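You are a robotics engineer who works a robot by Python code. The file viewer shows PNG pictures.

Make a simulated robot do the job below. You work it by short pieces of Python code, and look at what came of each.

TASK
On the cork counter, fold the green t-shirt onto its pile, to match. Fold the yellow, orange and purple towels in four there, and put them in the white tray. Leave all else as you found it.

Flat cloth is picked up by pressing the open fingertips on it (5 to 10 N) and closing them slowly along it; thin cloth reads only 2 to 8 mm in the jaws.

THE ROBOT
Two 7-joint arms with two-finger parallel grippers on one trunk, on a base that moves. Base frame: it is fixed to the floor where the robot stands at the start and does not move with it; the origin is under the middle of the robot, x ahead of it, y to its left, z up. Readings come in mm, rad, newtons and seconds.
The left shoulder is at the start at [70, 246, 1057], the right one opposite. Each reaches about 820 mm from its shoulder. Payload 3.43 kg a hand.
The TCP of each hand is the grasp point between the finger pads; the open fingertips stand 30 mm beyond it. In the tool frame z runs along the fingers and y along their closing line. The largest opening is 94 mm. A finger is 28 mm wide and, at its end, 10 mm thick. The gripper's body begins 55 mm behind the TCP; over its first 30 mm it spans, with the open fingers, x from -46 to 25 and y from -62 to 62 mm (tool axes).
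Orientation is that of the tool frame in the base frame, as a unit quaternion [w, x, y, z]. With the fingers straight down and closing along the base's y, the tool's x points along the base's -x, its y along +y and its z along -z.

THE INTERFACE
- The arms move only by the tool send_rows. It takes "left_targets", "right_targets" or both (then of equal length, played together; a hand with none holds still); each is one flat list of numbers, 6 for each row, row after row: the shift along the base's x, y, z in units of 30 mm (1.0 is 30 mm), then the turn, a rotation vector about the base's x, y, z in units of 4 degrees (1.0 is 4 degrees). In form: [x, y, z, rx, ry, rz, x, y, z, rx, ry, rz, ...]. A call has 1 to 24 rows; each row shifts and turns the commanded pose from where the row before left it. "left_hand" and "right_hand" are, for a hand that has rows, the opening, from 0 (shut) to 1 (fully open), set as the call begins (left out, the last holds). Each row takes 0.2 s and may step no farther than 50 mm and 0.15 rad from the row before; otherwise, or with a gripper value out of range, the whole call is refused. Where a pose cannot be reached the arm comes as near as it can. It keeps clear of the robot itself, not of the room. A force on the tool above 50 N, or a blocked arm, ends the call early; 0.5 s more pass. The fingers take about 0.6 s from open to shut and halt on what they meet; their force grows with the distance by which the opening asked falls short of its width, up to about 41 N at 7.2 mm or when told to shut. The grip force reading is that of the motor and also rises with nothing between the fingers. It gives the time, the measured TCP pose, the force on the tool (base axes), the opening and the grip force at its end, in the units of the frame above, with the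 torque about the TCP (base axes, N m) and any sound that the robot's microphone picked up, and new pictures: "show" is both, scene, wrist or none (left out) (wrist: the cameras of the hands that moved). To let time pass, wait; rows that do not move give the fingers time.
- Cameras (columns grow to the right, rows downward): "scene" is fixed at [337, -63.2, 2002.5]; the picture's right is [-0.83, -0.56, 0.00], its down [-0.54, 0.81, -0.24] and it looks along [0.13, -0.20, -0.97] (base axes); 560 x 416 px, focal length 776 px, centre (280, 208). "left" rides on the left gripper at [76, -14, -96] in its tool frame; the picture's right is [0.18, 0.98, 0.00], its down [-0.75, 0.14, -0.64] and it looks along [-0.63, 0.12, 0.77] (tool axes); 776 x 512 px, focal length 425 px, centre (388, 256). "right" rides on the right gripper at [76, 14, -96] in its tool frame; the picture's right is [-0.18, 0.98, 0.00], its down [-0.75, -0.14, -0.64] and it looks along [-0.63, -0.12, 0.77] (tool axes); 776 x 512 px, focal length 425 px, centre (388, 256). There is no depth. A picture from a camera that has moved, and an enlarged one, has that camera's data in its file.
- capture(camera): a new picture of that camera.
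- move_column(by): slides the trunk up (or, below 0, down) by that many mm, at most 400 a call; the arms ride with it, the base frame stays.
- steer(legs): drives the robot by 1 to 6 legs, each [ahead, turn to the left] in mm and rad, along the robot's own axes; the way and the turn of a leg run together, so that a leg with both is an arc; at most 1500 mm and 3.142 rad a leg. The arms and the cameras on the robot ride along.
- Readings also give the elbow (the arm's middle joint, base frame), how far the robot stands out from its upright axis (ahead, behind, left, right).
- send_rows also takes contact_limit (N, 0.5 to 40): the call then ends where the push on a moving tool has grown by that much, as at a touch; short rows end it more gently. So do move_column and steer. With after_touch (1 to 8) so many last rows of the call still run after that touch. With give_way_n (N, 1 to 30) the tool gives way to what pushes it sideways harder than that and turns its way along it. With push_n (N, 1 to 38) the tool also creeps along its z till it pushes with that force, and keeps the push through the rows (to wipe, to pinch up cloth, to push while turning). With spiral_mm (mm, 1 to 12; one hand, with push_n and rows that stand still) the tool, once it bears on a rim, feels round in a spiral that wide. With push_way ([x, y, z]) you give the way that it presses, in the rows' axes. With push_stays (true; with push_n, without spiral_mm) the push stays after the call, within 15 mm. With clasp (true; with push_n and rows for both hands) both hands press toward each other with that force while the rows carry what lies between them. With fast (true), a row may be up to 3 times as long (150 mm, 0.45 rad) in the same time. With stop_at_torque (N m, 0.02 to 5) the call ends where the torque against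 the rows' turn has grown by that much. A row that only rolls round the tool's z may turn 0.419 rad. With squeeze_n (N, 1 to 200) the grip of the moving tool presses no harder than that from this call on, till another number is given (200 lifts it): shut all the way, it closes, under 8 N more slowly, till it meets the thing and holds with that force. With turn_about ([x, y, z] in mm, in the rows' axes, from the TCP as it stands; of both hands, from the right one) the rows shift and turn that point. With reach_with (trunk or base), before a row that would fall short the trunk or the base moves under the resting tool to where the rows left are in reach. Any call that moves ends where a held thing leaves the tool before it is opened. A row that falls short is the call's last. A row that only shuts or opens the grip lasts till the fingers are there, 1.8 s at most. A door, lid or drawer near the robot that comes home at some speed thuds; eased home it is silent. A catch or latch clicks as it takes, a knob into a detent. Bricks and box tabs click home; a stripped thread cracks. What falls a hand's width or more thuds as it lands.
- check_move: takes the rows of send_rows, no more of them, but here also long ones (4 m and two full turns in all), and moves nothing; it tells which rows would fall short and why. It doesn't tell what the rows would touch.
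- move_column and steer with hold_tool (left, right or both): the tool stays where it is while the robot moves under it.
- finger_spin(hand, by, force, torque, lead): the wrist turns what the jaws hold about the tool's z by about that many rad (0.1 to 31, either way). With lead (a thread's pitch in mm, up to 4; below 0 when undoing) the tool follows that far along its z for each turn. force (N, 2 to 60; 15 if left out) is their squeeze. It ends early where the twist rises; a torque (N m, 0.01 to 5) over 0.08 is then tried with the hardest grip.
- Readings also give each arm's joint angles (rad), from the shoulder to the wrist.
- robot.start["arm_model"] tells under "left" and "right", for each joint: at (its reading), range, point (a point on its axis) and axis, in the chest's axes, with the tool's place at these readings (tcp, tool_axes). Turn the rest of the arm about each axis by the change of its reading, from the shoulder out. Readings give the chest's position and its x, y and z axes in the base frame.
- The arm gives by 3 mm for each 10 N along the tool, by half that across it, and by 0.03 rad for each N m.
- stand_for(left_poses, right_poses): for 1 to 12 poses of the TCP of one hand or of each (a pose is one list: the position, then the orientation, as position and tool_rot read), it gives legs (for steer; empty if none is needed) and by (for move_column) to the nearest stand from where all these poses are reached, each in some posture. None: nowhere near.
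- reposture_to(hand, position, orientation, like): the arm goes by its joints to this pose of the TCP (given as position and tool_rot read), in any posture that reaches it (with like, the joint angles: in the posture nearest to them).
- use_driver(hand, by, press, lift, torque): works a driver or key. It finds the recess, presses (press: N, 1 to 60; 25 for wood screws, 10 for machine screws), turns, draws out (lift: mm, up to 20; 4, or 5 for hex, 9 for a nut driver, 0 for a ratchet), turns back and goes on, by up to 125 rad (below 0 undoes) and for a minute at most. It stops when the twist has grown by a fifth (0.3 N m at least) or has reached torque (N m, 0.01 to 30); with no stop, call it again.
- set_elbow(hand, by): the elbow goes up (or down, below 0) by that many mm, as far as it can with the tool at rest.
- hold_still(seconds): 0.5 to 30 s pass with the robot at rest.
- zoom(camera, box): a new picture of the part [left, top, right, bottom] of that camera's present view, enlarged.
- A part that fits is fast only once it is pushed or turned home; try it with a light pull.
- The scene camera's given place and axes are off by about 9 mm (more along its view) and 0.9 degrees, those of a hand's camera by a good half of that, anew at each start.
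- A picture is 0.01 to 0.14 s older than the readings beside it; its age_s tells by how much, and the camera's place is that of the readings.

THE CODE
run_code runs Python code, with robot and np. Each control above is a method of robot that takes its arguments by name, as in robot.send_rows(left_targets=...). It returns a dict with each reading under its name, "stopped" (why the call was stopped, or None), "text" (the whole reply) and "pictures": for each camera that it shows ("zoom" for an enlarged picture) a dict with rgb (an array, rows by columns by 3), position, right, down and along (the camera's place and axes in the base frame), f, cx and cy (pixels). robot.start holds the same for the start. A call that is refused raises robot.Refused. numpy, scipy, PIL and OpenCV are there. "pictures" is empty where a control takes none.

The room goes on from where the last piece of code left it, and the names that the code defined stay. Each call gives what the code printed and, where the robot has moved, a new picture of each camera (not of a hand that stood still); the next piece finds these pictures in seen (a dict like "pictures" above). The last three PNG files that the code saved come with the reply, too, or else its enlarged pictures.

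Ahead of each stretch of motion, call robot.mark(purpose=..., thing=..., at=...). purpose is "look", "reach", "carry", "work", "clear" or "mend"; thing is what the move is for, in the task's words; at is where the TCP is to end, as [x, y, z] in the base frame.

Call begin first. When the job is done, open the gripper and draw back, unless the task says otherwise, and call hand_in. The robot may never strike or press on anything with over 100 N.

Request:
begin()

```text
The code runs in /workdir/runs/start0.
time_s: 0.0
left_position: [420.2, -55.6, 1030.1]
left_tool_rot: [0.0, 0.0, 1.0, 0.0]
left_contact_force: [0.0, 0.0, 0.0]
left_ft_torque: [0.0, 0.0, 0.0]
left_width: 94.0
left_gripper_force: 0.1
left_joint angles: [2.26, 0.138, 1.3, 1.541, 1.714, 1.766, -2.417]
left_elbow: [299.0, 258.0, 1236.0]
right_position: [299.2, -449.5, 1081.8]
right_tool_rot: [0.002, 0.0, 1.0, 0.0]
right_contact_force: [0.0, 0.0, 0.0]
right_ft_torque: [0.0, 0.0, 0.0]
right_width: 94.0
right_gripper_force: 0.1
right_joint angles: [1.199, 1.852, 2.56, 2.063, 0.136, -2.845, 1.651]
right_elbow: [19.0, -529.0, 1104.0]
trunk travel left (down, up): [-637.0, 203.0]
robot x, y, heading: [0.3, 2.6, -0.003]
stands out: [480.0, 270.0, 320.0, 600.0]
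chest position: [0.1, -0.2, 1057.4]
chest axes: [[1.0, 0.0, -0.0001], [0.0, 1.0, 0.0002], [0.0001, -0.0002, 1.0]]
at 0 s; pictures: scene, right, left
```

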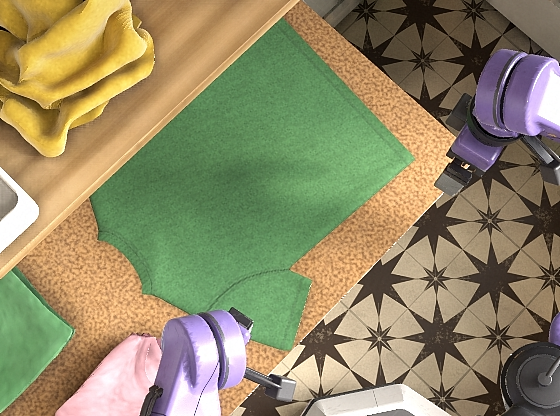

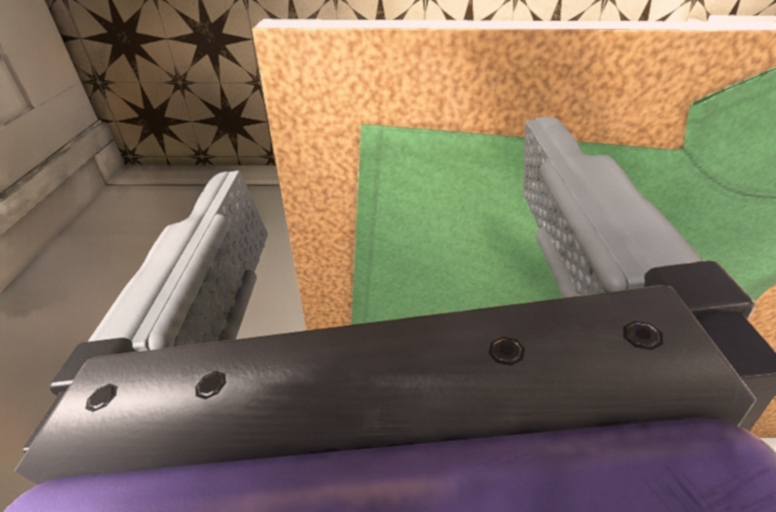

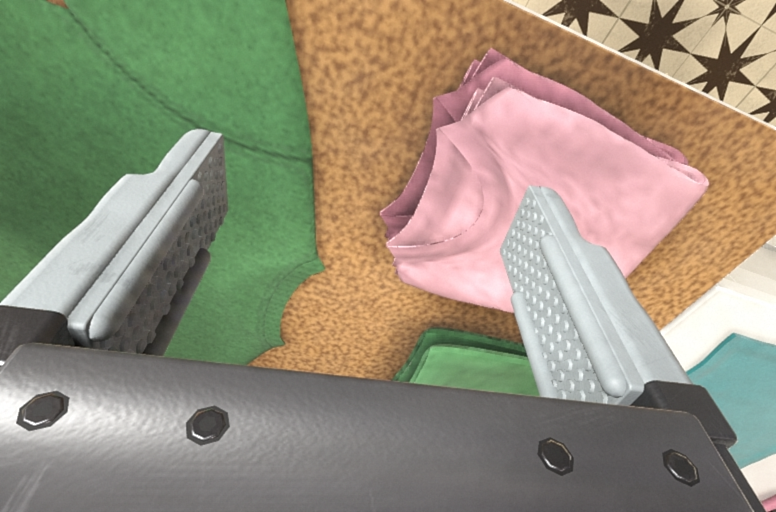

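```python
import numpy as np, cv2
from PIL import Image
print(robot.start.keys())
for k,v in robot.start['pictures'].items():
    print(k,{kk:(vv if kk!='rgb' else vv.shape) for kk,vv in v.items()})
print(robot.start['arm_model'])
s=robot.start['pictures']['scene']['rgb']
Image.fromarray(s).resize((1680,1248),Image.LANCZOS).save('scene_big.png')
```

```text
dict_keys(['stopped', 'text', 'time_s', 'left_position', 'left_tool_rot', 'left_contact_force', 'left_ft_torque', 'left_width', 'left_gripper_force', 'left_joint angles', 'left_elbow', 'right_position', 'right_tool_rot', 'right_contact_force', 'right_ft_torque', 'right_width', 'right_gripper_force', 'right_joint angles', 'right_elbow', 'trunk travel left (down, up)', 'robot x, y, heading', 'stands out', 'chest position', 'chest axes', 'pictures', 'arm_model'])
scene {'position': array([ 337. ,  -63.2, 2002.5]), 'right': array([-0.8283, -0.5602,  0.    ]), 'down': array([-0.5444,  0.805 , -0.2359]), 'along': array([ 0.1322, -0.1954, -0.9718]), 'f': 776.3, 'cx': 280.0, 'cy': 208.0, 'age_s': 0.112, 'rgb': (416, 560, 3)}
right {'position': array([ 222.8, -435. , 1177.7]), 'right': array([0.183 , 0.9831, 0.    ]), 'down': array([ 0.7514, -0.1398,  0.6448]), 'along': array([ 0.6339, -0.118 , -0.7644]), 'f': 424.8, 'cx': 388.0, 'cy': 256.0, 'age_s': 0.024, 'rgb': (512, 776, 3)}
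left {'position': array([ 342.9,  -70.4, 1126.7]), 'right': array([-1.854e-01,  9.827e-01, -3.000e-04]), 'down': array([0.7531, 0.1423, 0.6424]), 'along': array([ 0.6313,  0.1189, -0.7664]), 'f': 424.8, 'cx': 388.0, 'cy': 256.0, 'age_s': 0.04, 'rgb': (512, 776, 3)}
{'left': {'at': [2.26003, 0.13718, 1.30027, 1.54165, 1.71374, 1.76662, -2.41676], 'range': [[-1.15192, 2.96706], [-0.40143, 2.56563], [-2.56563, 2.56563], [0.03491, 2.51327], [-2.86234, 2.86234], [-2.86234, 2.86234], [-3.00197, 3.00197]], 'point': [[69.9, 177.3, 0.0], [69.9, 246.5, 0.0], [136.3, 258.4, 54.7], [299.3, 257.8, 178.8], [353.1, 161.0, 186.5], [419.9, -55.1, 162.9], [420.0, -55.2, 107.9]], 'axis': [[0.0, -1.0, 0.0002], [-0.6361, 0.0002, 0.7716], [-0.7644, -0.1368, -0.6301], [0.5847, 0.2645, -0.7669], [-0.2937, 0.9502, 0.1038], [0.5733, 0.649, 0.5002], [-0.0004, 0.0004, 1.0]], 'slides': [False, False, False, False, False, False, False], 'tcp': [420.0, -55.2, -27.1], 'tool_axes': [[-1.0, -0.0008, -0.0004], [-0.0008, 1.0, -0.0004], [0.0004, -0.0004, -1.0]]}, 'right': {'at': [1.19852, 1.85127, 2.56075, 2.06315, 0.13596, -2.84558, 1.65073], 'range': [[-1.15192, 2.96706], [-0.40143, 2.56563], [-2.56563, 2.56563], [0.03491, 2.51327], [-2.86234, 2.86234], [-2.86234, 2.86234], [-3.00197, 3.00197]], 'point': [[69.9, -176.8, 0.1], [69.9, -246.1, 0.1], [47.5, -329.5, 8.9], [18.8, -528.8, 46.7], [111.3, -521.7, 107.9], [298.3, -448.8, 214.7], [298.5, -448.9, 159.7]], 'axis': [[0.0, -1.0, 0.0002], [-0.3636, -0.0002, -0.9316], [-0.2579, -0.9609, 0.1009], [-0.5489, 0.2316, 0.8032], [0.8226, 0.3205, 0.4697], [0.8649, 0.0693, -0.4971], [0.0036, -0.0009, -1.0]], 'slides': [False, False, False, False, False, False, False], 'tcp': [299.0, -449.0, 24.7], 'tool_axes': [[-1.0, -0.0007, -0.0036], [-0.0007, 1.0, -0.0009], [0.0036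, -0.0009, -1.0]]}}
at 0 s; pictures: scene_big.png
```

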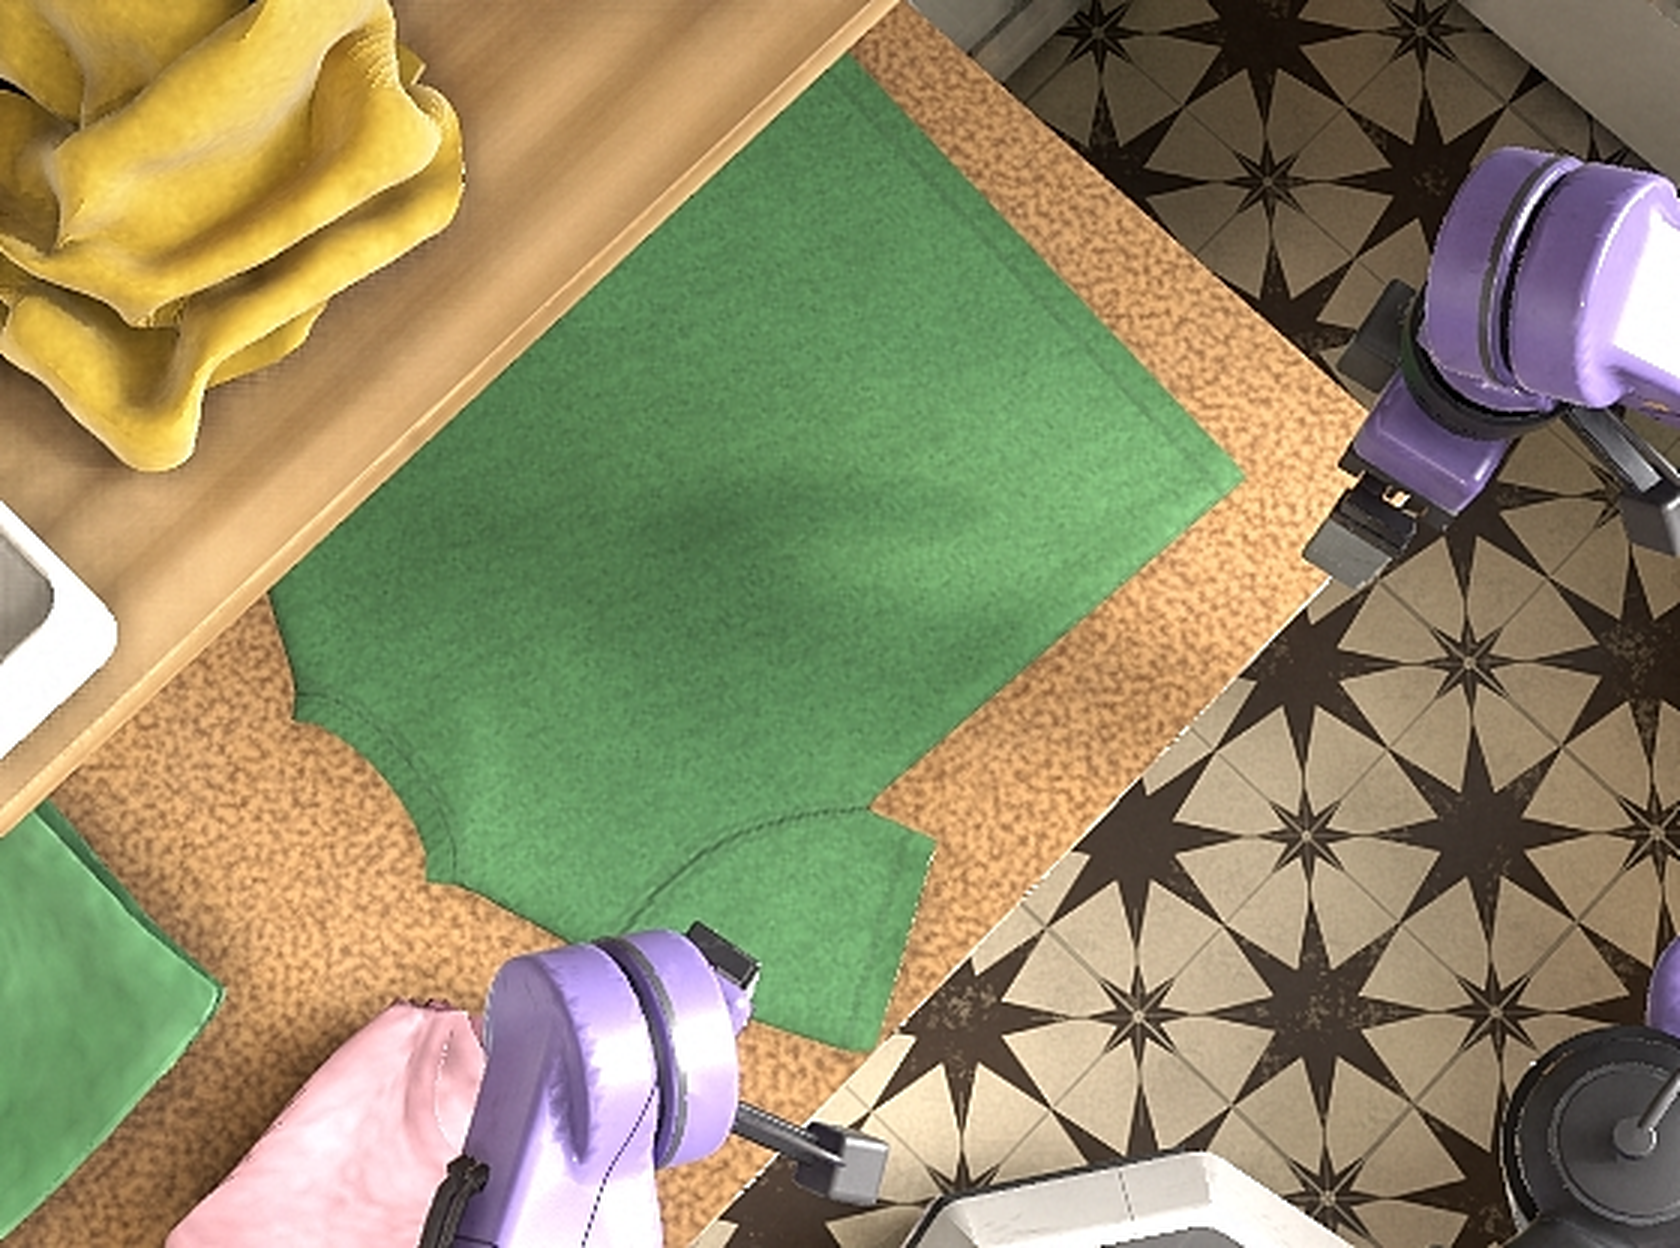

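```python
def ray(p,u,v):
    d=np.array(p['along'])+np.array(p['right'])*(u-p['cx'])/p['f']+np.array(p['down'])*(v-p['cy'])/p['f']
    return np.array(p['position'],float),d/np.linalg.norm(d)
def onz(p,u,v,z):
    o,d=ray(p,u,v); return o+d*(z-o[2])/d[2]
def proj(p,X):
    d=np.array(X,float)-np.array(p['position']); w=d@np.array(p['along'])
    return np.array([p['cx']+p['f']*(d@np.array(p['right']))/w,p['cy']+p['f']*(d@np.array(p['down']))/w])
def tri(*obs):
    A=np.zeros((3,3));b=np.zeros(3);rs=[]
    for p,u,v in obs:
        o,d=ray(p,u,v);M=np.eye(3)-np.outer(d,d);A+=M;b+=M@o;rs.append((o,M))
    X=np.linalg.solve(A,b)
    return X.round(1),[round(float(np.linalg.norm(M@(X-o))),1) for o,M in rs]
P0=robot.start['pictures']
S,R,L=P0['scene'],P0['right'],P0['left']
print('hem near',tri((S,414.3,159),(R,361,124)))
print('armpit near',tri((S,290.5,269),(R,684,149)))
print('sleeve low',tri((S,311.5,283),(R,690,104)))
print('neck near',tri((S,143,293.5),(L,324,269)))
print('neck far',tri((S,98.5,239.5),(L,283,344)))
print('green pile',tri((S,74,331),(L,428,329)))
np.set_printoptions(suppress=True,precision=1)
z=robot.zoom(camera='scene',box=[0,0,200,200]); 
Image.fromarray(z['pictures']['zoom']['rgb']).save('z1.png')
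z=robot.zoom(camera='left',box=[340,20,776,512]); 
Image.fromarray(z['pictures']['zoom']['rgb']).save('z2.png')
print({k:v for k,v in z['pictures']['zoom'].items() if k!='rgb'},z['pictures']['zoom']['rgb'].shape)
```

```text
hem near (array([ 365.5, -485.5,  824. ]), [0.3, 0.3])
armpit near (array([ 426. , -224.3,  851.8]), [2.2, 2.2])
sleeve low (array([ 389.1, -225.6,  846.3]), [1.6, 1.6])
neck near (array([587. , -75.7, 859.6]), [3.5, 3.5])
neck far (array([ 688.8, -104.8,  864.3]), [4.8, 4.8])
green pile (array([636.9,  25.4, 866.6]), [2.4, 2.4])
{'position': array([ 342.9,  -70.4, 1126.7]), 'right': array([-0.2,  1. , -0. ]), 'down': array([0.8, 0.1, 0.6]), 'along': array([ 0.6,  0.1, -0.8]), 'f': 442.1, 'cx': 372.2, 'cy': 245.6, 'age_s': 0.04} (512, 776, 3)
at 0 s; pictures: z1.png, z2.png
```

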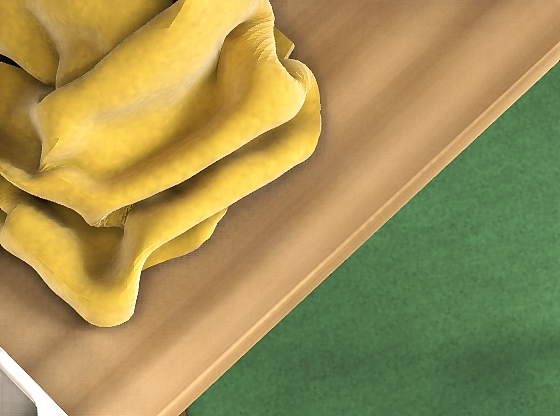

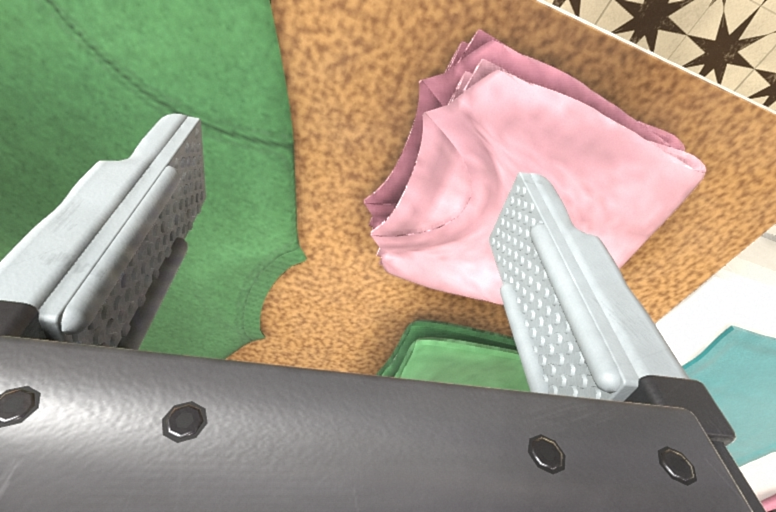

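```python
def topdown(p,z,x0,x1,y0,y1,s=1.0,grid=100):
    # image: up=+x, left=+y
    W=int((y1-y0)*s);H=int((x1-x0)*s)
    yy=y1-(np.arange(W)+.5)/s; xx=x1-(np.arange(H)+.5)/s
    X,Y=np.meshgrid(xx,yy,indexing='ij')
    D=np.stack([X,Y,np.full_like(X,z)],-1)-np.array(p['position'])
    w=D@np.array(p['along']); w=np.where(w>1,w,np.nan)
    u=p['cx']+p['f']*(D@np.array(p['right']))/w-.5; v=p['cy']+p['f']*(D@np.array(p['down']))/w-.5
    u=np.nan_to_num(u,nan=-99).astype(np.float32);v=np.nan_to_num(v,nan=-99).astype(np.float32)
    im=cv2.remap(np.ascontiguousarray(p['rgb']),u,v,cv2.INTER_CUBIC)
    if grid:
        ov=im.copy()
        for x in np.arange(np.ceil(x0/grid)*grid,x1,grid):
            r=int((x1-x)*s);cv2.line(ov,(0,r),(W,r),(255,255,255),1)
        for y in np.arange(np.ceil(y0/grid)*grid,y1,grid):
            c=int((y1-y)*s);cv2.line(ov,(c,0),(c,H),(255,255,255),1)
        im=cv2.addWeighted(im,.65,ov,.35,0)
        for x in np.arange(np.ceil(x0/grid)*grid,x1,grid):
            r=int((x1-x)*s);cv2.putText(im,str(int(x)),(2,r-2),0,.42,(0,255,255),1)
        for y in np.arange(np.ceil(y0/grid)*grid,y1,grid):
            c=int((y1-y)*s);cv2.putText(im,str(int(y)),(c+2,12),0,.42,(0,255,255),1)
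    return im
def save(im,n): Image.fromarray(im).save(n)
save(topdown(S,850,0,1200,-900,700,.8),'t1.png')
save(topdown(L,850,0,1200,-900,700,.8),'t2.png')
save(topdown(R,850,0,1200,-900,700,.8),'t3.png')
```

```text
at 0 s; pictures: t1.png, t2.png, t3.png
```

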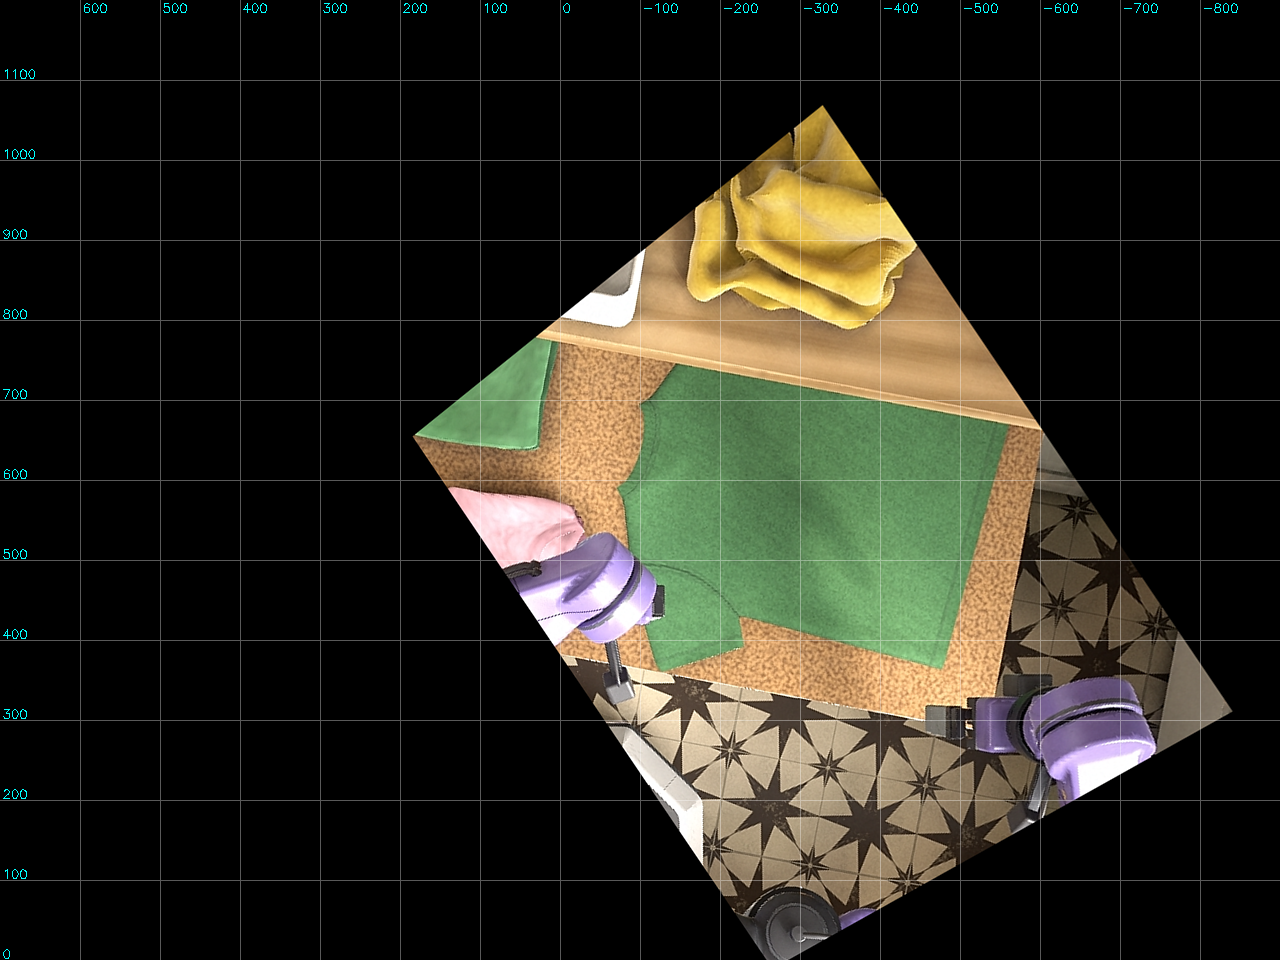

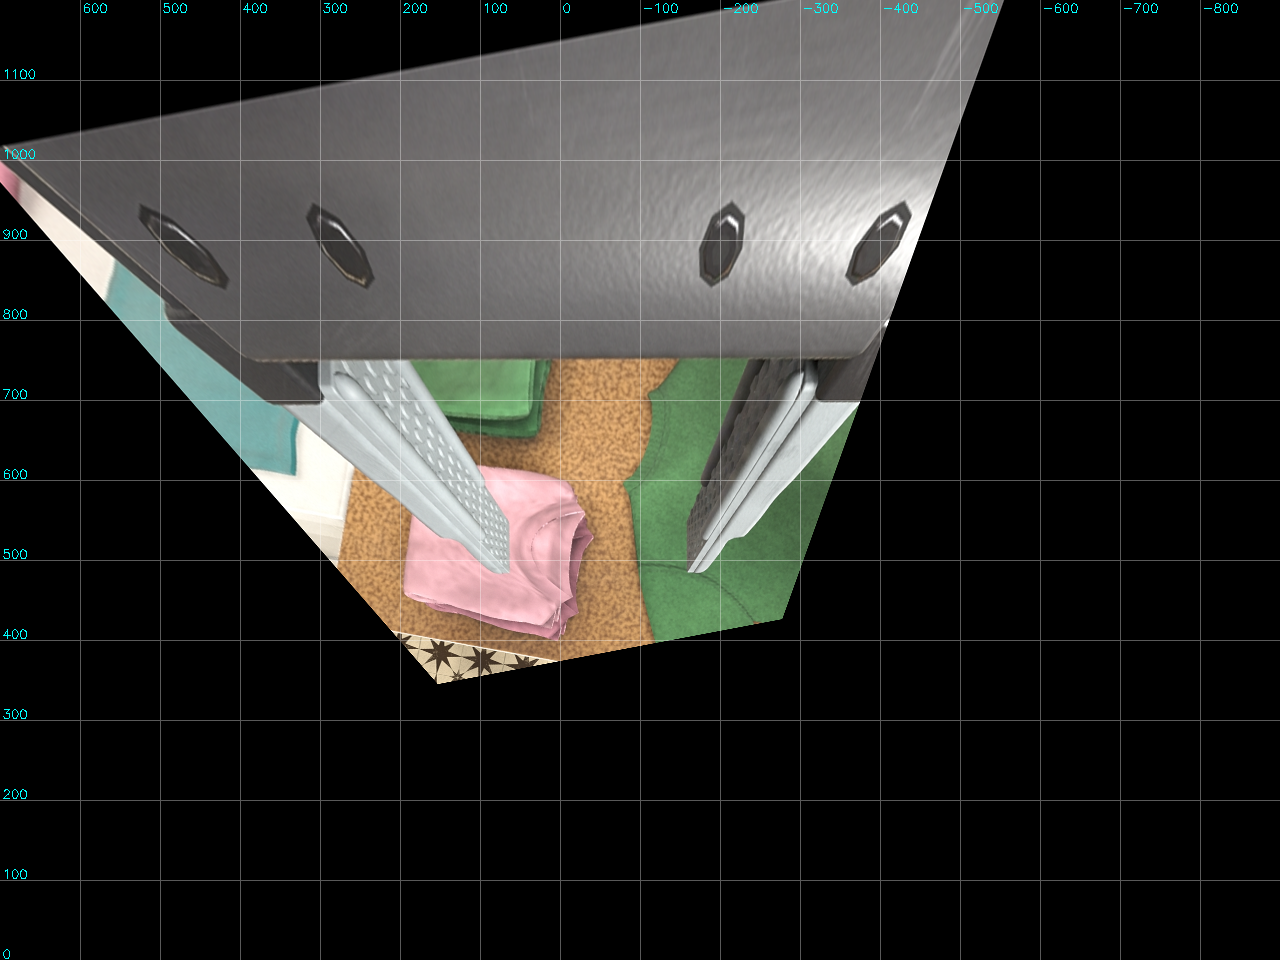

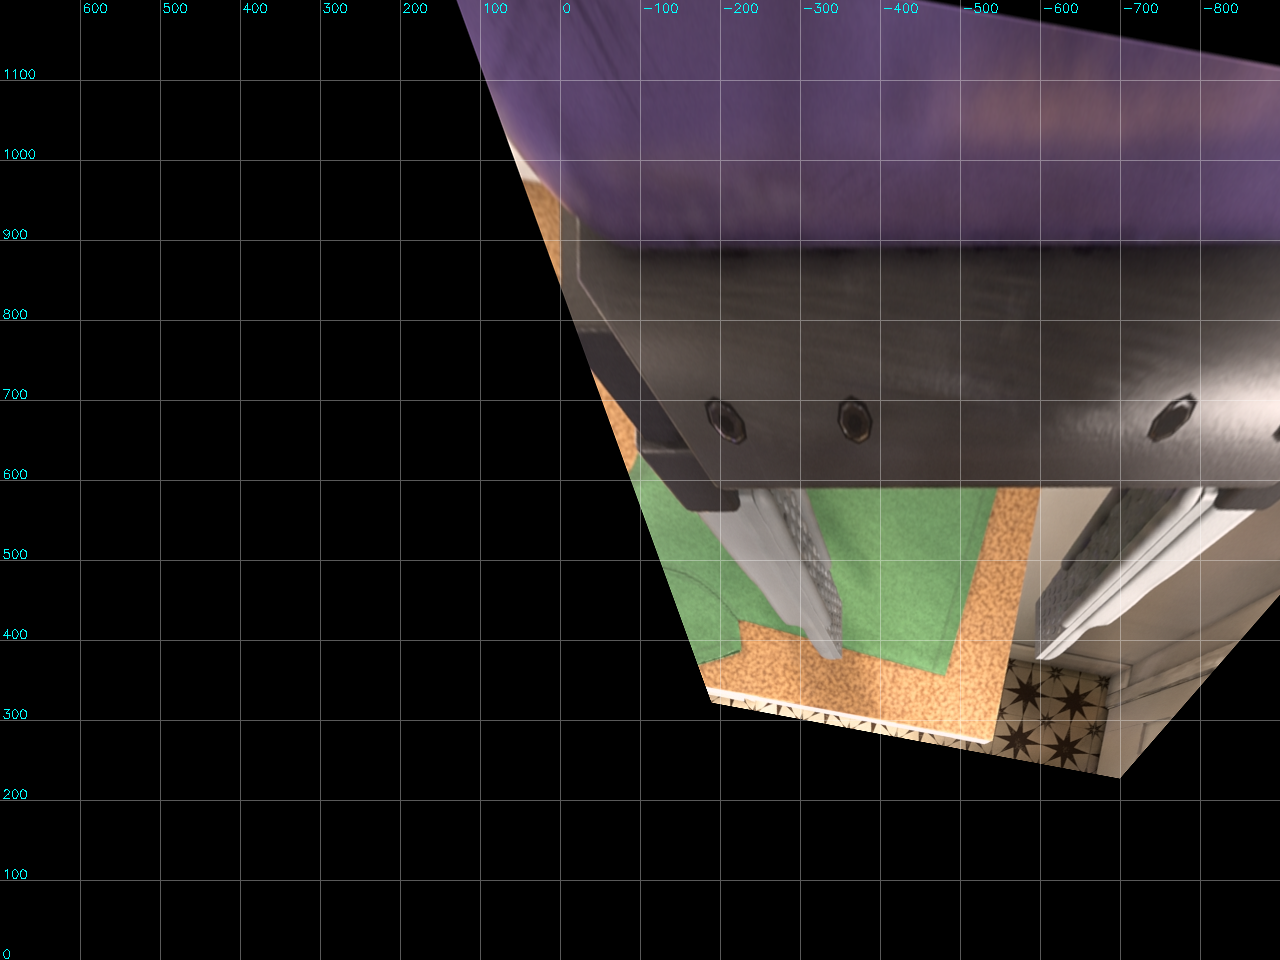

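```python
from scipy.spatial.transform import Rotation as Rot, Slerp
import time
for uv in [(108,168),(275,165),(100,120),(45,0),(0,205)]: print('R floor',uv,onz(R,*uv,0))
for uv in [(335,28),(362,0),(487,0),(560,56)]: print('S floor',uv,onz(S,*uv,0))
for uv in [(254,28),(776,30),(305,330)]: print('R counter',uv,onz(R,*uv,850))
for uv in [(500,0),(776,125),(776,250),(660,335)]: print('L counter',uv,onz(L,*uv,850))
ST={'last':robot.start}
def q2R(q): return Rot.from_quat([q[1],q[2],q[3],q[0]])
def R2q(r):
    q=r.as_quat(); return [float(q[3]),float(q[0]),float(q[1]),float(q[2])]
RD=q2R([0,0,1,0])
def ori(yaw=0,tilt=0,roll=0,spin=0):
    # tilt: fingers lean toward heading 'yaw'; roll: fingers lean to the left of the heading; spin about the fingers
    return Rot.from_euler('z',yaw,degrees=True)*Rot.from_euler('y',-tilt,degrees=True)*Rot.from_euler('x',roll,degrees=True)*Rot.from_euler('z',spin,degrees=True)*RD
def pose(h):
    r=ST['last']; return np.array(r[h+'_position'],float),q2R(r[h+'_tool_rot'])
def upd(r,pr=True):
    ST['last']=r
    if pr: brief(r)
    return r
def brief(r=None):
    r=r or ST['last']
    print('t',r['time_s'],'stopped:',r['stopped'], '| sound:',r.get('sound'))
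    for h in ('left','right'):
        print(' ',h[0],np.array(r[h+'_position']),'F',np.array(r[h+'_contact_force']),'w',r[h+'_width'],'g',r[h+'_gripper_force'],'elb',np.array(r[h+'_elbow']),'j',[round(a,2) for a in r[h+'_joint angles']])
def rows_from(p0,R0,pts):
    out=[];p,Rr=p0,R0
    for (p1,R1) in pts:
        out+=list((np.array(p1)-p)/30)+list((R1*Rr.inv()).as_rotvec(degrees=True)/4)
        p,Rr=np.array(p1,float),R1
    return [float(a) for a in out]
def interp(p0,R0,wps,n,ease=True,wrot=300):
    P=[p0]+[np.array(w[0],float) for w in wps];Rs=[R0]+[w[1] for w in wps]
    d=[max(np.linalg.norm(P[i+1]-P[i]),wrot*(Rs[i+1]*Rs[i].inv()).magnitude(),1e-3) for i in range(len(wps))]
    c=np.r_[0,np.cumsum(d)];sl=Slerp(c,Rot.concatenate(Rs))
    if n is None: return c[-1]
    w=np.ones(n)
    if ease and n>=4: w[0]=w[-1]=.55
    s=np.minimum(np.cumsum(w)/w.sum()*c[-1],c[-1])
    return [(np.array([np.interp(a,c,[q[k] for q in P]) for k in range(3)]),sl(a)) for a in s]
def plan(left=None,right=None,step=40,n=None):
    d={h:w for h,w in (('left',left),('right',right)) if w is not None}
    if n is None:
        n=max(1,max(int(np.ceil(interp(*pose(h),w,None)/step)) for h,w in d.items()))
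        if n>=3: n+=1
    return {h+'_targets':rows_from(*pose(h),interp(*pose(h),w,n)) for h,w in d.items()},n
def chk(left=None,right=None,step=40):
    a,n=plan(left,right,step)
    if n>24: a,n=plan(left,right,n=24)
    print(n,robot.check_move(**a)['text'])
def go(left=None,right=None,step=40,n=None,lh=None,rh=None,pr=True,**kw):
    a,n=plan(left,right,step,n)
    k=int(np.ceil(n/24));m=int(np.ceil(n/k))
    for i in range(k):
        b={key:v[i*m*6:(i+1)*m*6] for key,v in a.items()}
        if lh is not None and left is not None: b['left_hand']=lh
        if rh is not None and right is not None: b['right_hand']=rh
        kk=dict(kw)
        if i<k-1: kk.pop('show',None)
        r=robot.send_rows(**b,**kk); upd(r,False)
        if r['stopped']: break
    if pr: brief(r)
    return r
chk(left=[([330,170,1230],ori(40,15))],right=[([260,-400,1200],ori(15,38))])
```

```text
R floor (108, 168) [  691.8 -1401.6     0. ]
R floor (275, 165) [ 776.4 -891.1    0. ]
R floor (100, 120) [  549.4 -1332.4     0. ]
R floor (45, 0) [  256.8 -1280.3     0. ]
R floor (0, 205) [  749.6 -1832.8     0. ]
S floor (335, 28) [ 773.1 -984.1    0. ]
S floor (362, 0) [  757.  -1099.6     0. ]
S floor (487, 0) [  463.1 -1298.4     0. ]
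S floor (560, 56) [  207.3 -1264.1     0. ]
R counter (254, 28) [ 273.8 -539.2  850. ]
R counter (776, 30) [ 341.5 -182.2  850. ]
R counter (305, 330) [ 589.2 -603.1  850. ]
L counter (500, 0) [373.7  -0.3 850. ]
L counter (776, 125) [408.8 208.5 850. ]
L counter (776, 250) [503.9 291.4 850. ]
L counter (660, 335) [622.  260.8 850. ]
9 every row is in reach
at 0 s; pictures: scene
```

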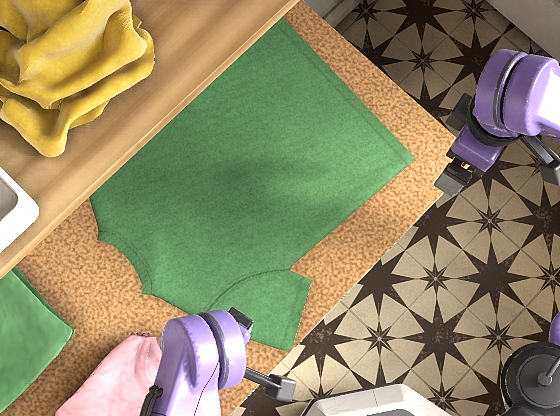

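```python
robot.mark(purpose='look',thing='towels, white tray and the pile of green t-shirts',at=[330,170,1230])
r=go(left=[([330,170,1230],ori(40,15))],right=[([260,-400,1200],ori(15,38))])
```

```text
t 2.4 stopped: None | sound: None
  l [ 330.9  171.  1229.6] F [ 0.5  0.  -0.5] w 94.0 g 0.0 elb [ 142.  412. 1285.] j [2.88, 0.7, 1.23, 1.81, 1.38, 2.5, -2.41]
  r [ 260.7 -400.  1200.3] F [-0.3 -0.7  1.1] w 94.0 g 0.0 elb [  11. -531. 1060.] j [1.92, 1.83, 2.44, 2.14, -0.04, -2.5, 1.26]
at 2 s; pictures: scene, right, left
```

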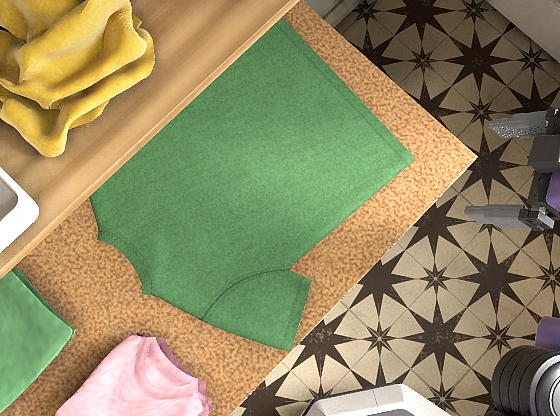

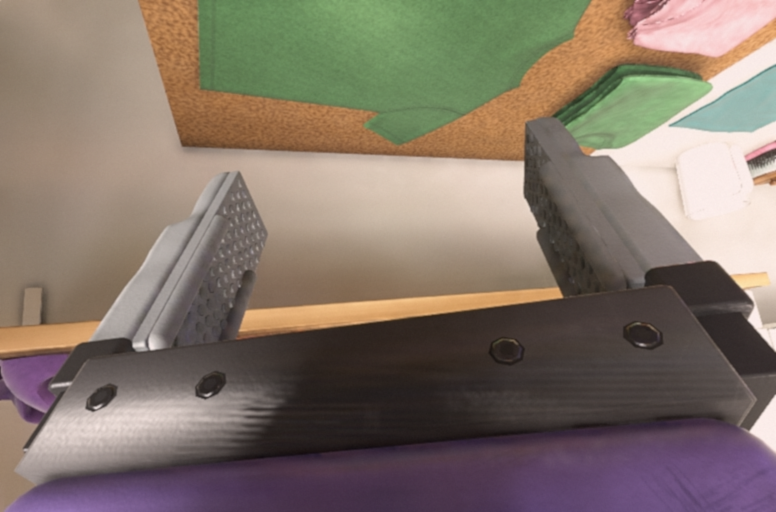

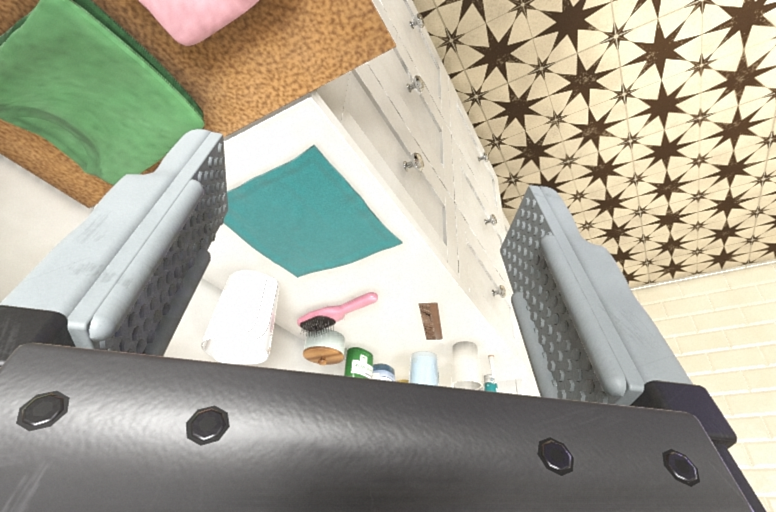

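```python
P1=dict(seen)
def up(p,s=1.6):
    im=np.ascontiguousarray(p['rgb'][::-1,::-1]); return cv2.resize(im,None,fx=s,fy=s,interpolation=cv2.INTER_CUBIC)
save(up(P1['right']),'a.png');save(up(P1['left']),'b.png')
S1,R1,L1=P1['scene'],P1['right'],P1['left']
print(R1['position'],L1['position'])
# shelf front edge: plane from scene, rays from right cam
def plane(p,a,b):
    o,d1=ray(p,*a);_,d2=ray(p,*b);n=np.cross(d1,d2);return o,n/np.linalg.norm(n)
def hit(p,uv,pl):
    o,d=ray(p,*uv);return o+d*((pl[0]-o)@pl[1])/(d@pl[1])
pl=plane(S1,(0,278),(300,0))
for uv in [(0,360),(0,345),(0,330),(260,336),(260,322),(260,311),(550,290),(760,275),(760,285)]: print(uv,hit(R1,uv,pl))
print('hem near',tri((S1,414.3,159),(R,361,124)))
print('neck far',tri((S1,98.5,239.5),(R1,520,85)))
print('neck near',tri((S1,143,293.5),(R1,575,35)))
for uv in [(182,146),(525,160),(200,89),(380,112),(364,125),(398,144),(520,85),(575,35)]: print(uv,onz(R1,*uv,850))
```

```text
[ 141.8 -417.3 1228.8] [ 263.1   96.8 1303.2]
(0, 360) [ 518.2 -677.7 1203. ]
(0, 345) [ 522.  -681.3 1190.9]
(0, 330) [ 526.  -684.9 1178.5]
(260, 336) [ 553.9 -485.6 1203.2]
(260, 322) [ 558.8 -485.8 1189.9]
(260, 311) [ 562.8 -486.  1179. ]
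(550, 290) [ 623.7 -156.1 1180.2]
(760, 275) [ 691.6  212.2 1181.9]
(760, 285) [ 683.3  197.8 1197. ]
hem near (array([ 365.5, -485.5,  824. ]), [0.3, 0.3])
neck far (array([ 693.5, -101.2,  852.7]), [1.0, 1.0])
neck near (array([588.5, -72.1, 852.9]), [0.2, 0.2])
(182, 146) [ 846.  -649.4  850. ]
(525, 160) [976.4  35.7 850. ]
(200, 89) [ 688.  -573.2  850. ]
(380, 112) [ 761.2 -314.2  850. ]
(364, 125) [ 800. -338.  850.]
(398, 144) [ 874.1 -268.2  850. ]
(520, 85) [698.3 -99.5 850. ]
(575, 35) [591.7 -69.3 850. ]
at 2 s; pictures: a.png, b.png
```

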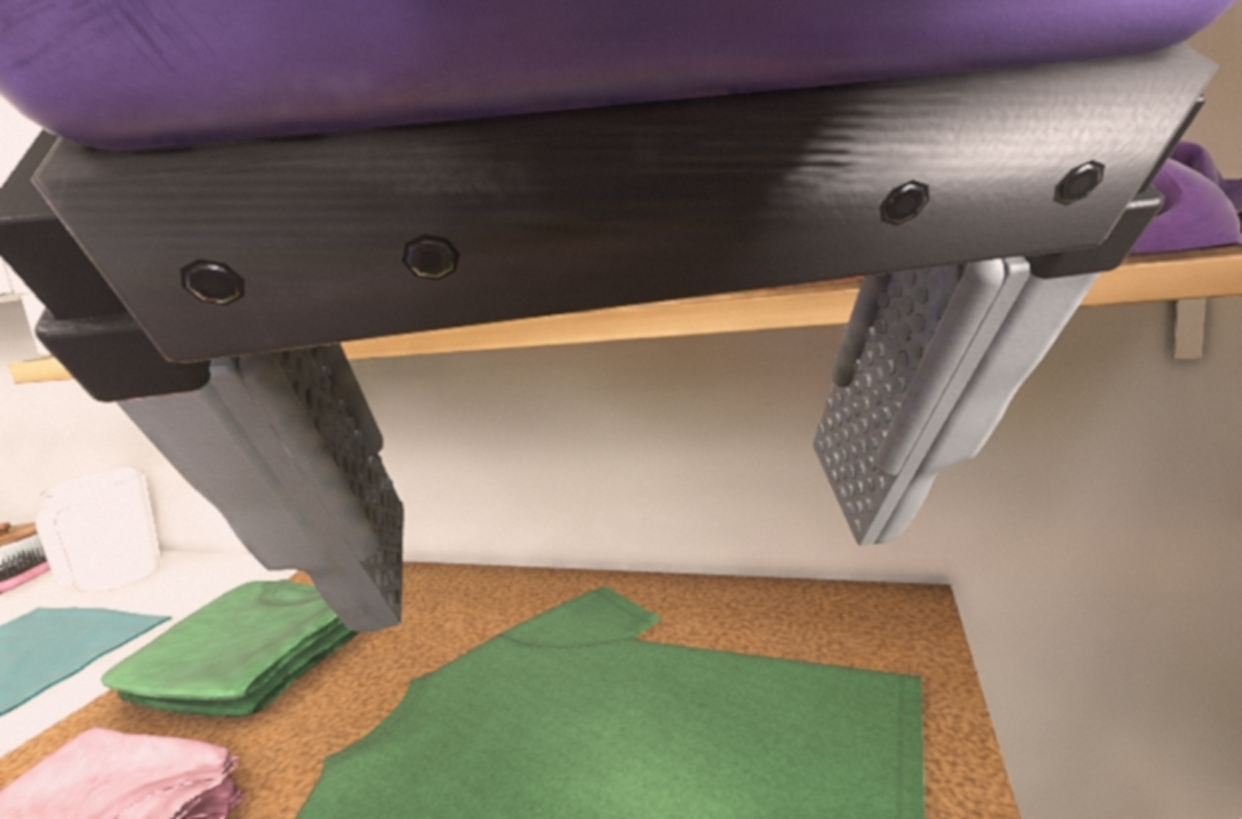

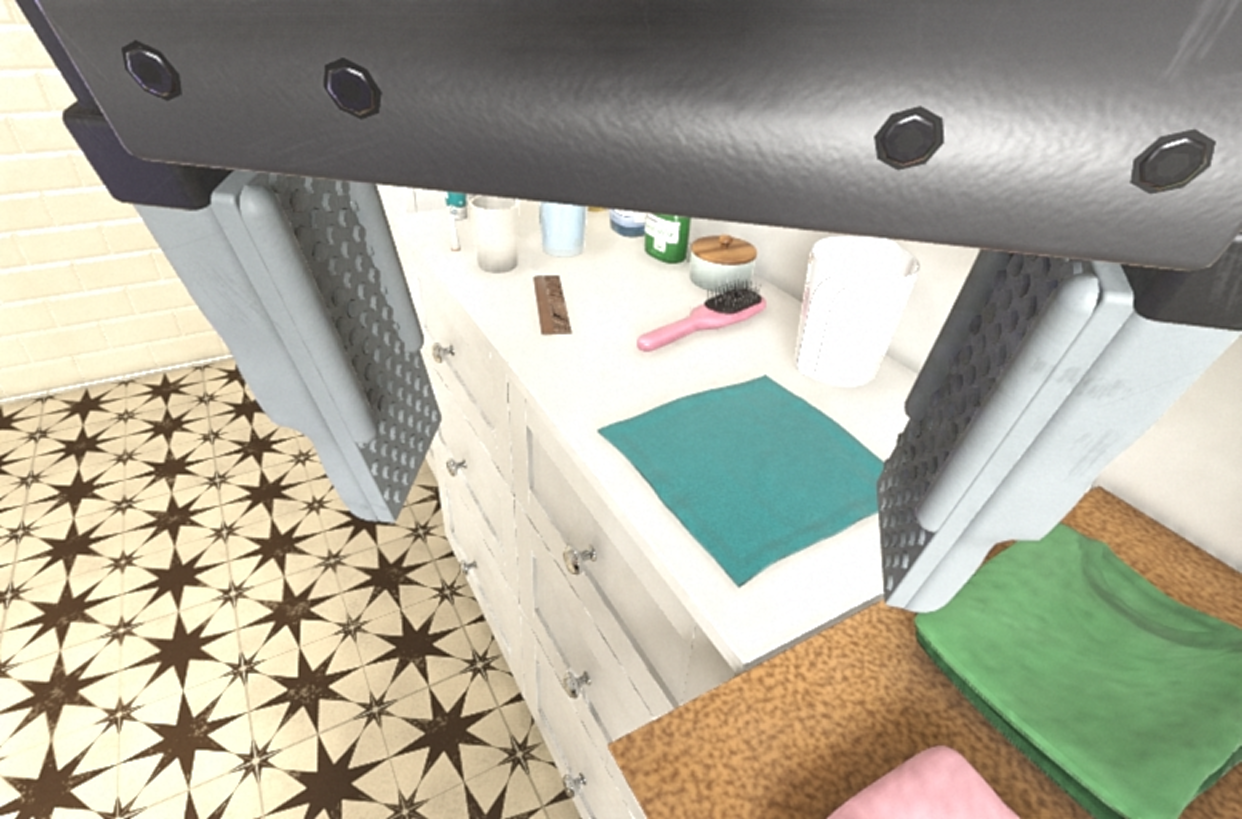

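```python
l=[([350,60,1440],ori(-8,22))]; rr=[([270,-480,1440],ori(-22,24))]
chk(left=l,right=rr)
```

```text
8 left hand would fall short: row 5, 6, 7, 8 (row 5: joint 1, 7 at its end (1 is at the shoulder); short by 33.0 mm and 0.122 rad; the last pose is in reach with the trunk moved by 50.0 mm; with reach_with the robot looks for a place from which the rows are in reach)
right hand would fall short: row 2, 3, 4, 5, 6, 7, 8 (row 2: joint 3, 6 at its end (1 is at the shoulder); short by 28.0 mm and 0.07 rad; the last pose is in reach with the trunk moved by 50.0 mm; with reach_with the robot looks for a place from which the rows are in reach)
at 2 s; pictures: scene
```

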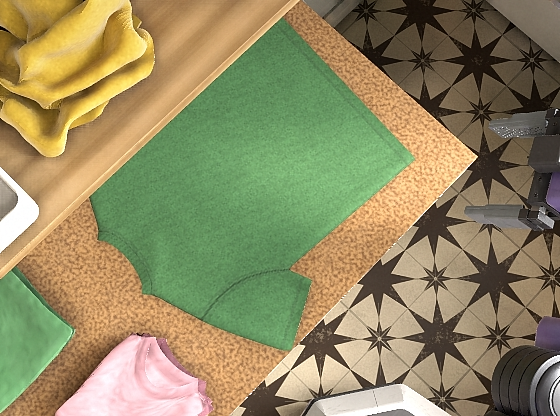

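```python
AM=robot.start['arm_model']
def fk(h,q,full=False):
    m=AM[h];T=np.eye(4);pts=[];axs=[]
    for i in range(7):
        a=np.array(m['axis'][i],float);a/=np.linalg.norm(a);p=np.array(m['point'][i],float)
        pts.append(T[:3,:3]@p+T[:3,3]);axs.append(T[:3,:3]@a)
        Rm=Rot.from_rotvec(a*(q[i]-m['at'][i])).as_matrix()
        M=np.eye(4);M[:3,:3]=Rm;M[:3,3]=p-Rm@p;T=T@M
    tcp=T[:3,:3]@np.array(m['tcp'])+T[:3,3];Rt=T[:3,:3]@np.array(m['tool_axes']).T
    return (tcp,Rt,np.array(pts),np.array(axs)) if full else (tcp,Rt)
for h in ('left','right'):
    t,Rt,pts,axs=fk(h,ST['last'][h+'_joint angles'],True)
    print(t+np.array(ST['last']['chest position']),pose(h)[0],(Rot.from_matrix(Rt)*pose(h)[1].inv()).magnitude())
    t,Rt,pts,axs=fk(h,np.zeros(7),True)
    np.set_printoptions(precision=2);print(pts,axs,t,Rt);np.set_printoptions(precision=1)
chk(left=[([350,60,1240],ori(-8,22))],right=[([270,-480,1220],ori(-22,26))])
```

```text
[ 330.4  171.3 1230. ] [ 330.9  171.  1229.6] 0.0024343559350940803
[[  69.9   177.3     0.  ]
 [  69.91  246.5    -0.02]
 [  69.9   246.5   -86.87]
 [  40.26  246.43 -289.58]
 [  69.91  246.36 -396.56]
 [  69.94  246.31 -623.98]
 [  69.84  246.31 -678.98]] [[ 0.   -1.    0.  ]
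 [ 1.    0.    0.  ]
 [-0.    0.    1.  ]
 [-0.    1.   -0.  ]
 [-0.    0.    1.  ]
 [-0.   -0.87  0.5 ]
 [-0.    0.    1.  ]] [  69.81  246.34 -813.98] [[-1.  0.  0.]
 [ 0.  1. -0.]
 [-0. -0. -1.]]
[ 260.5 -400.1 1200.6] [ 260.7 -400.  1200.3] 0.0025901888295980307
[[  69.9  -176.8     0.1 ]
 [  69.89 -246.1     0.11]
 [  69.94 -246.15  -86.69]
 [  40.36 -246.26 -289.42]
 [  70.03 -246.26 -396.53]
 [  70.04 -246.32 -623.88]
 [  70.   -246.33 -678.88]] [[ 0.   -1.    0.  ]
 [-1.   -0.   -0.  ]
 [ 0.   -0.   -1.  ]
 [ 0.    1.   -0.  ]
 [ 0.   -0.   -1.  ]
 [ 0.   -0.87 -0.5 ]
 [ 0.   -0.   -1.  ]] [  70.05 -246.35 -813.88] [[-1. -0.  0.]
 [-0.  1. -0.]
 [-0. -0. -1.]]
8 right hand would fall short: row 4, 5, 6, 7, 8 (row 4: joint 3, 6 at its end (1 is at the shoulder); short by 9.0 mm and 0.07 rad; the last pose is in reach with the trunk moved by 50.0 mm; with reach_with the robot looks for a place from which the rows are in reach)
at 2 s; pictures: scene
```

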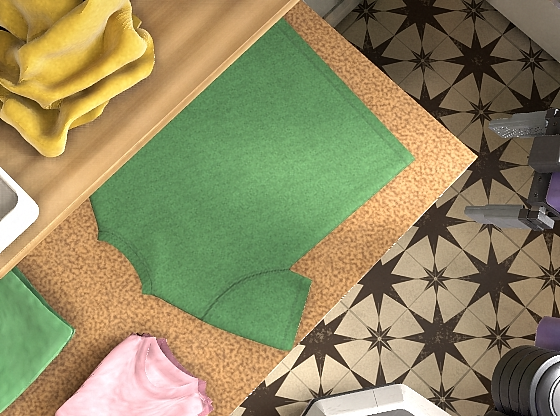

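```python
l=[([350,60,1230],ori(-8,22))]; rr=[([300,-470,1190],ori(-22,32))]
a,n=plan(l,rr); t=robot.check_move(**a)['text']; print(t)
if 'every row is in reach' in t:
    robot.mark(purpose='look',thing='towels and white tray on the shelf',at=[350,60,1430])
    upd(robot.move_column(by=195))
    l=[([350,60,1425],ori(-8,22))]; rr=[([300,-470,1385],ori(-22,32))]
    r=go(left=l,right=rr)
    print(r['text'])
```

```text
every row is in reach
t 5.4 stopped: None | sound: None
  l [ 330.1  170.5 1424.5] F [ 0.5 -0.6 -0.2] w 94.0 g 0.0 elb [ 142.  412. 1481.] j [2.88, 0.7, 1.23, 1.82, 1.39, 2.5, -2.41]
  r [ 260.3 -400.1 1394.6] F [-0.1 -1.   1. ] w 94.0 g 0.0 elb [  13. -532. 1254.] j [1.95, 1.82, 2.4, 2.14, -0.03, -2.51, 1.28]
t 7.8 stopped: None | sound: None
  l [ 349.5   59.3 1426.3] F [-1.   0.8 -0.6] w 94.0 g 0.1 elb [ 192.  371. 1486.] j [2.67, 0.55, 1.5, 1.76, 1.53, 2.1, -2.73]
  r [ 299.7 -469.9 1382.9] F [-0.3 -0.1  0.3] w 94.0 g 0.0 elb [  29.  -534.  1276.1] j [1.62, 1.76, 2.57, 2.07, -0.16, -2.82, 1.93]
time_s: 7.8
left_position: [349.5, 59.3, 1426.3]
left_tool_rot: [0.189, 0.065, 0.98, -0.013]
left_contact_force: [-1.0, 0.8, -0.6]
left_ft_torque: [-0.11, -0.15, -0.01]
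left_width: 94.0
left_gripper_force: 0.1
left_joint angles: [2.667, 0.545, 1.497, 1.759, 1.532, 2.1, -2.728]
left_elbow: [192.0, 371.0, 1486.0]
right_position: [299.7, -469.9, 1382.9]
right_tool_rot: [0.274, 0.186, 0.942, -0.048]
right_contact_force: [-0.3, -0.1, 0.3]
right_ft_torque: [0.05, 0.01, 0.03]
right_width: 94.0
right_gripper_force: 0.0
right_joint angles: [1.621, 1.763, 2.569, 2.072, -0.162, -2.817, 1.932]
right_elbow: [29.0, -534.0, 1276.1]
left joints allow a turn about the tool's z of: [0.175, -5.76]
right joints allow a turn about the tool's z of: [0.0, 0.0]
trunk travel left (down, up): [-832.0, 8.0]
robot x, y, heading: [0.3, 2.6, -0.003]
stands out: [380.0, 270.0, 440.0, 600.0]
chest position: [-0.2, 0.0, 1253.0]
chest axes: [[1.0, 0.0, 0.0001], [0.0, 1.0, 0.0], [-0.0001, 0.0, 1.0]]
at 8 s; pictures: scene, right, left
```

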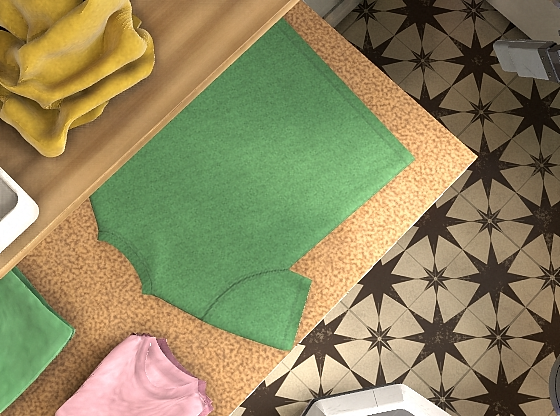

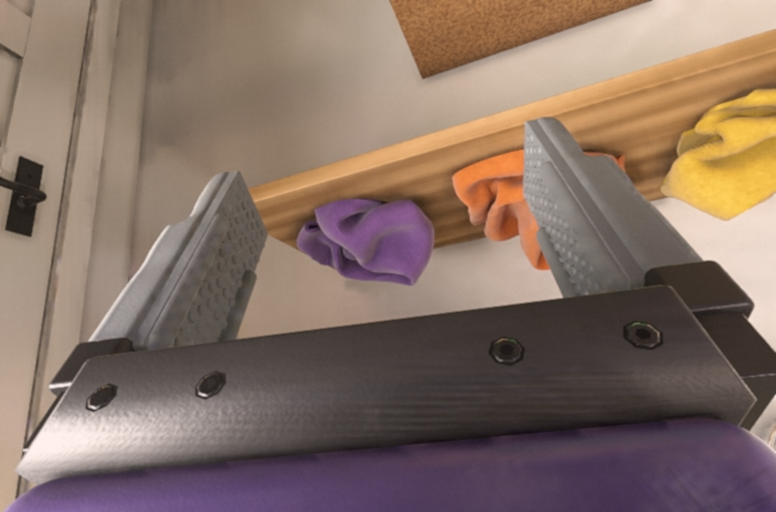

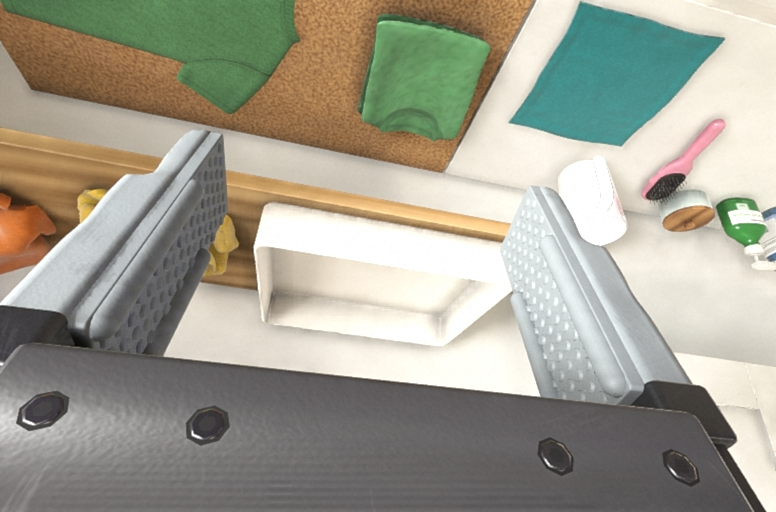

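```python
P2=dict(seen); R2,L2=P2['right'],P2['left']
def zm(cam,box,name=None,flip=True,s=1.5):
    p=robot.zoom(camera=cam,box=box)['pictures']['zoom']
    if name:
        im=p['rgb'][::-1,::-1] if flip else p['rgb']
        save(cv2.resize(np.ascontiguousarray(im),None,fx=s,fy=s,interpolation=cv2.INTER_CUBIC),name)
    return p
Zg=zm('left',[325,5,530,150],'a.png')
Zt=zm('left',[220,160,540,370],'b.png')
Zp=zm('right',[270,130,570,330],'c.png')
```

```text
at 8 s; pictures: a.png, b.png, c.png
```

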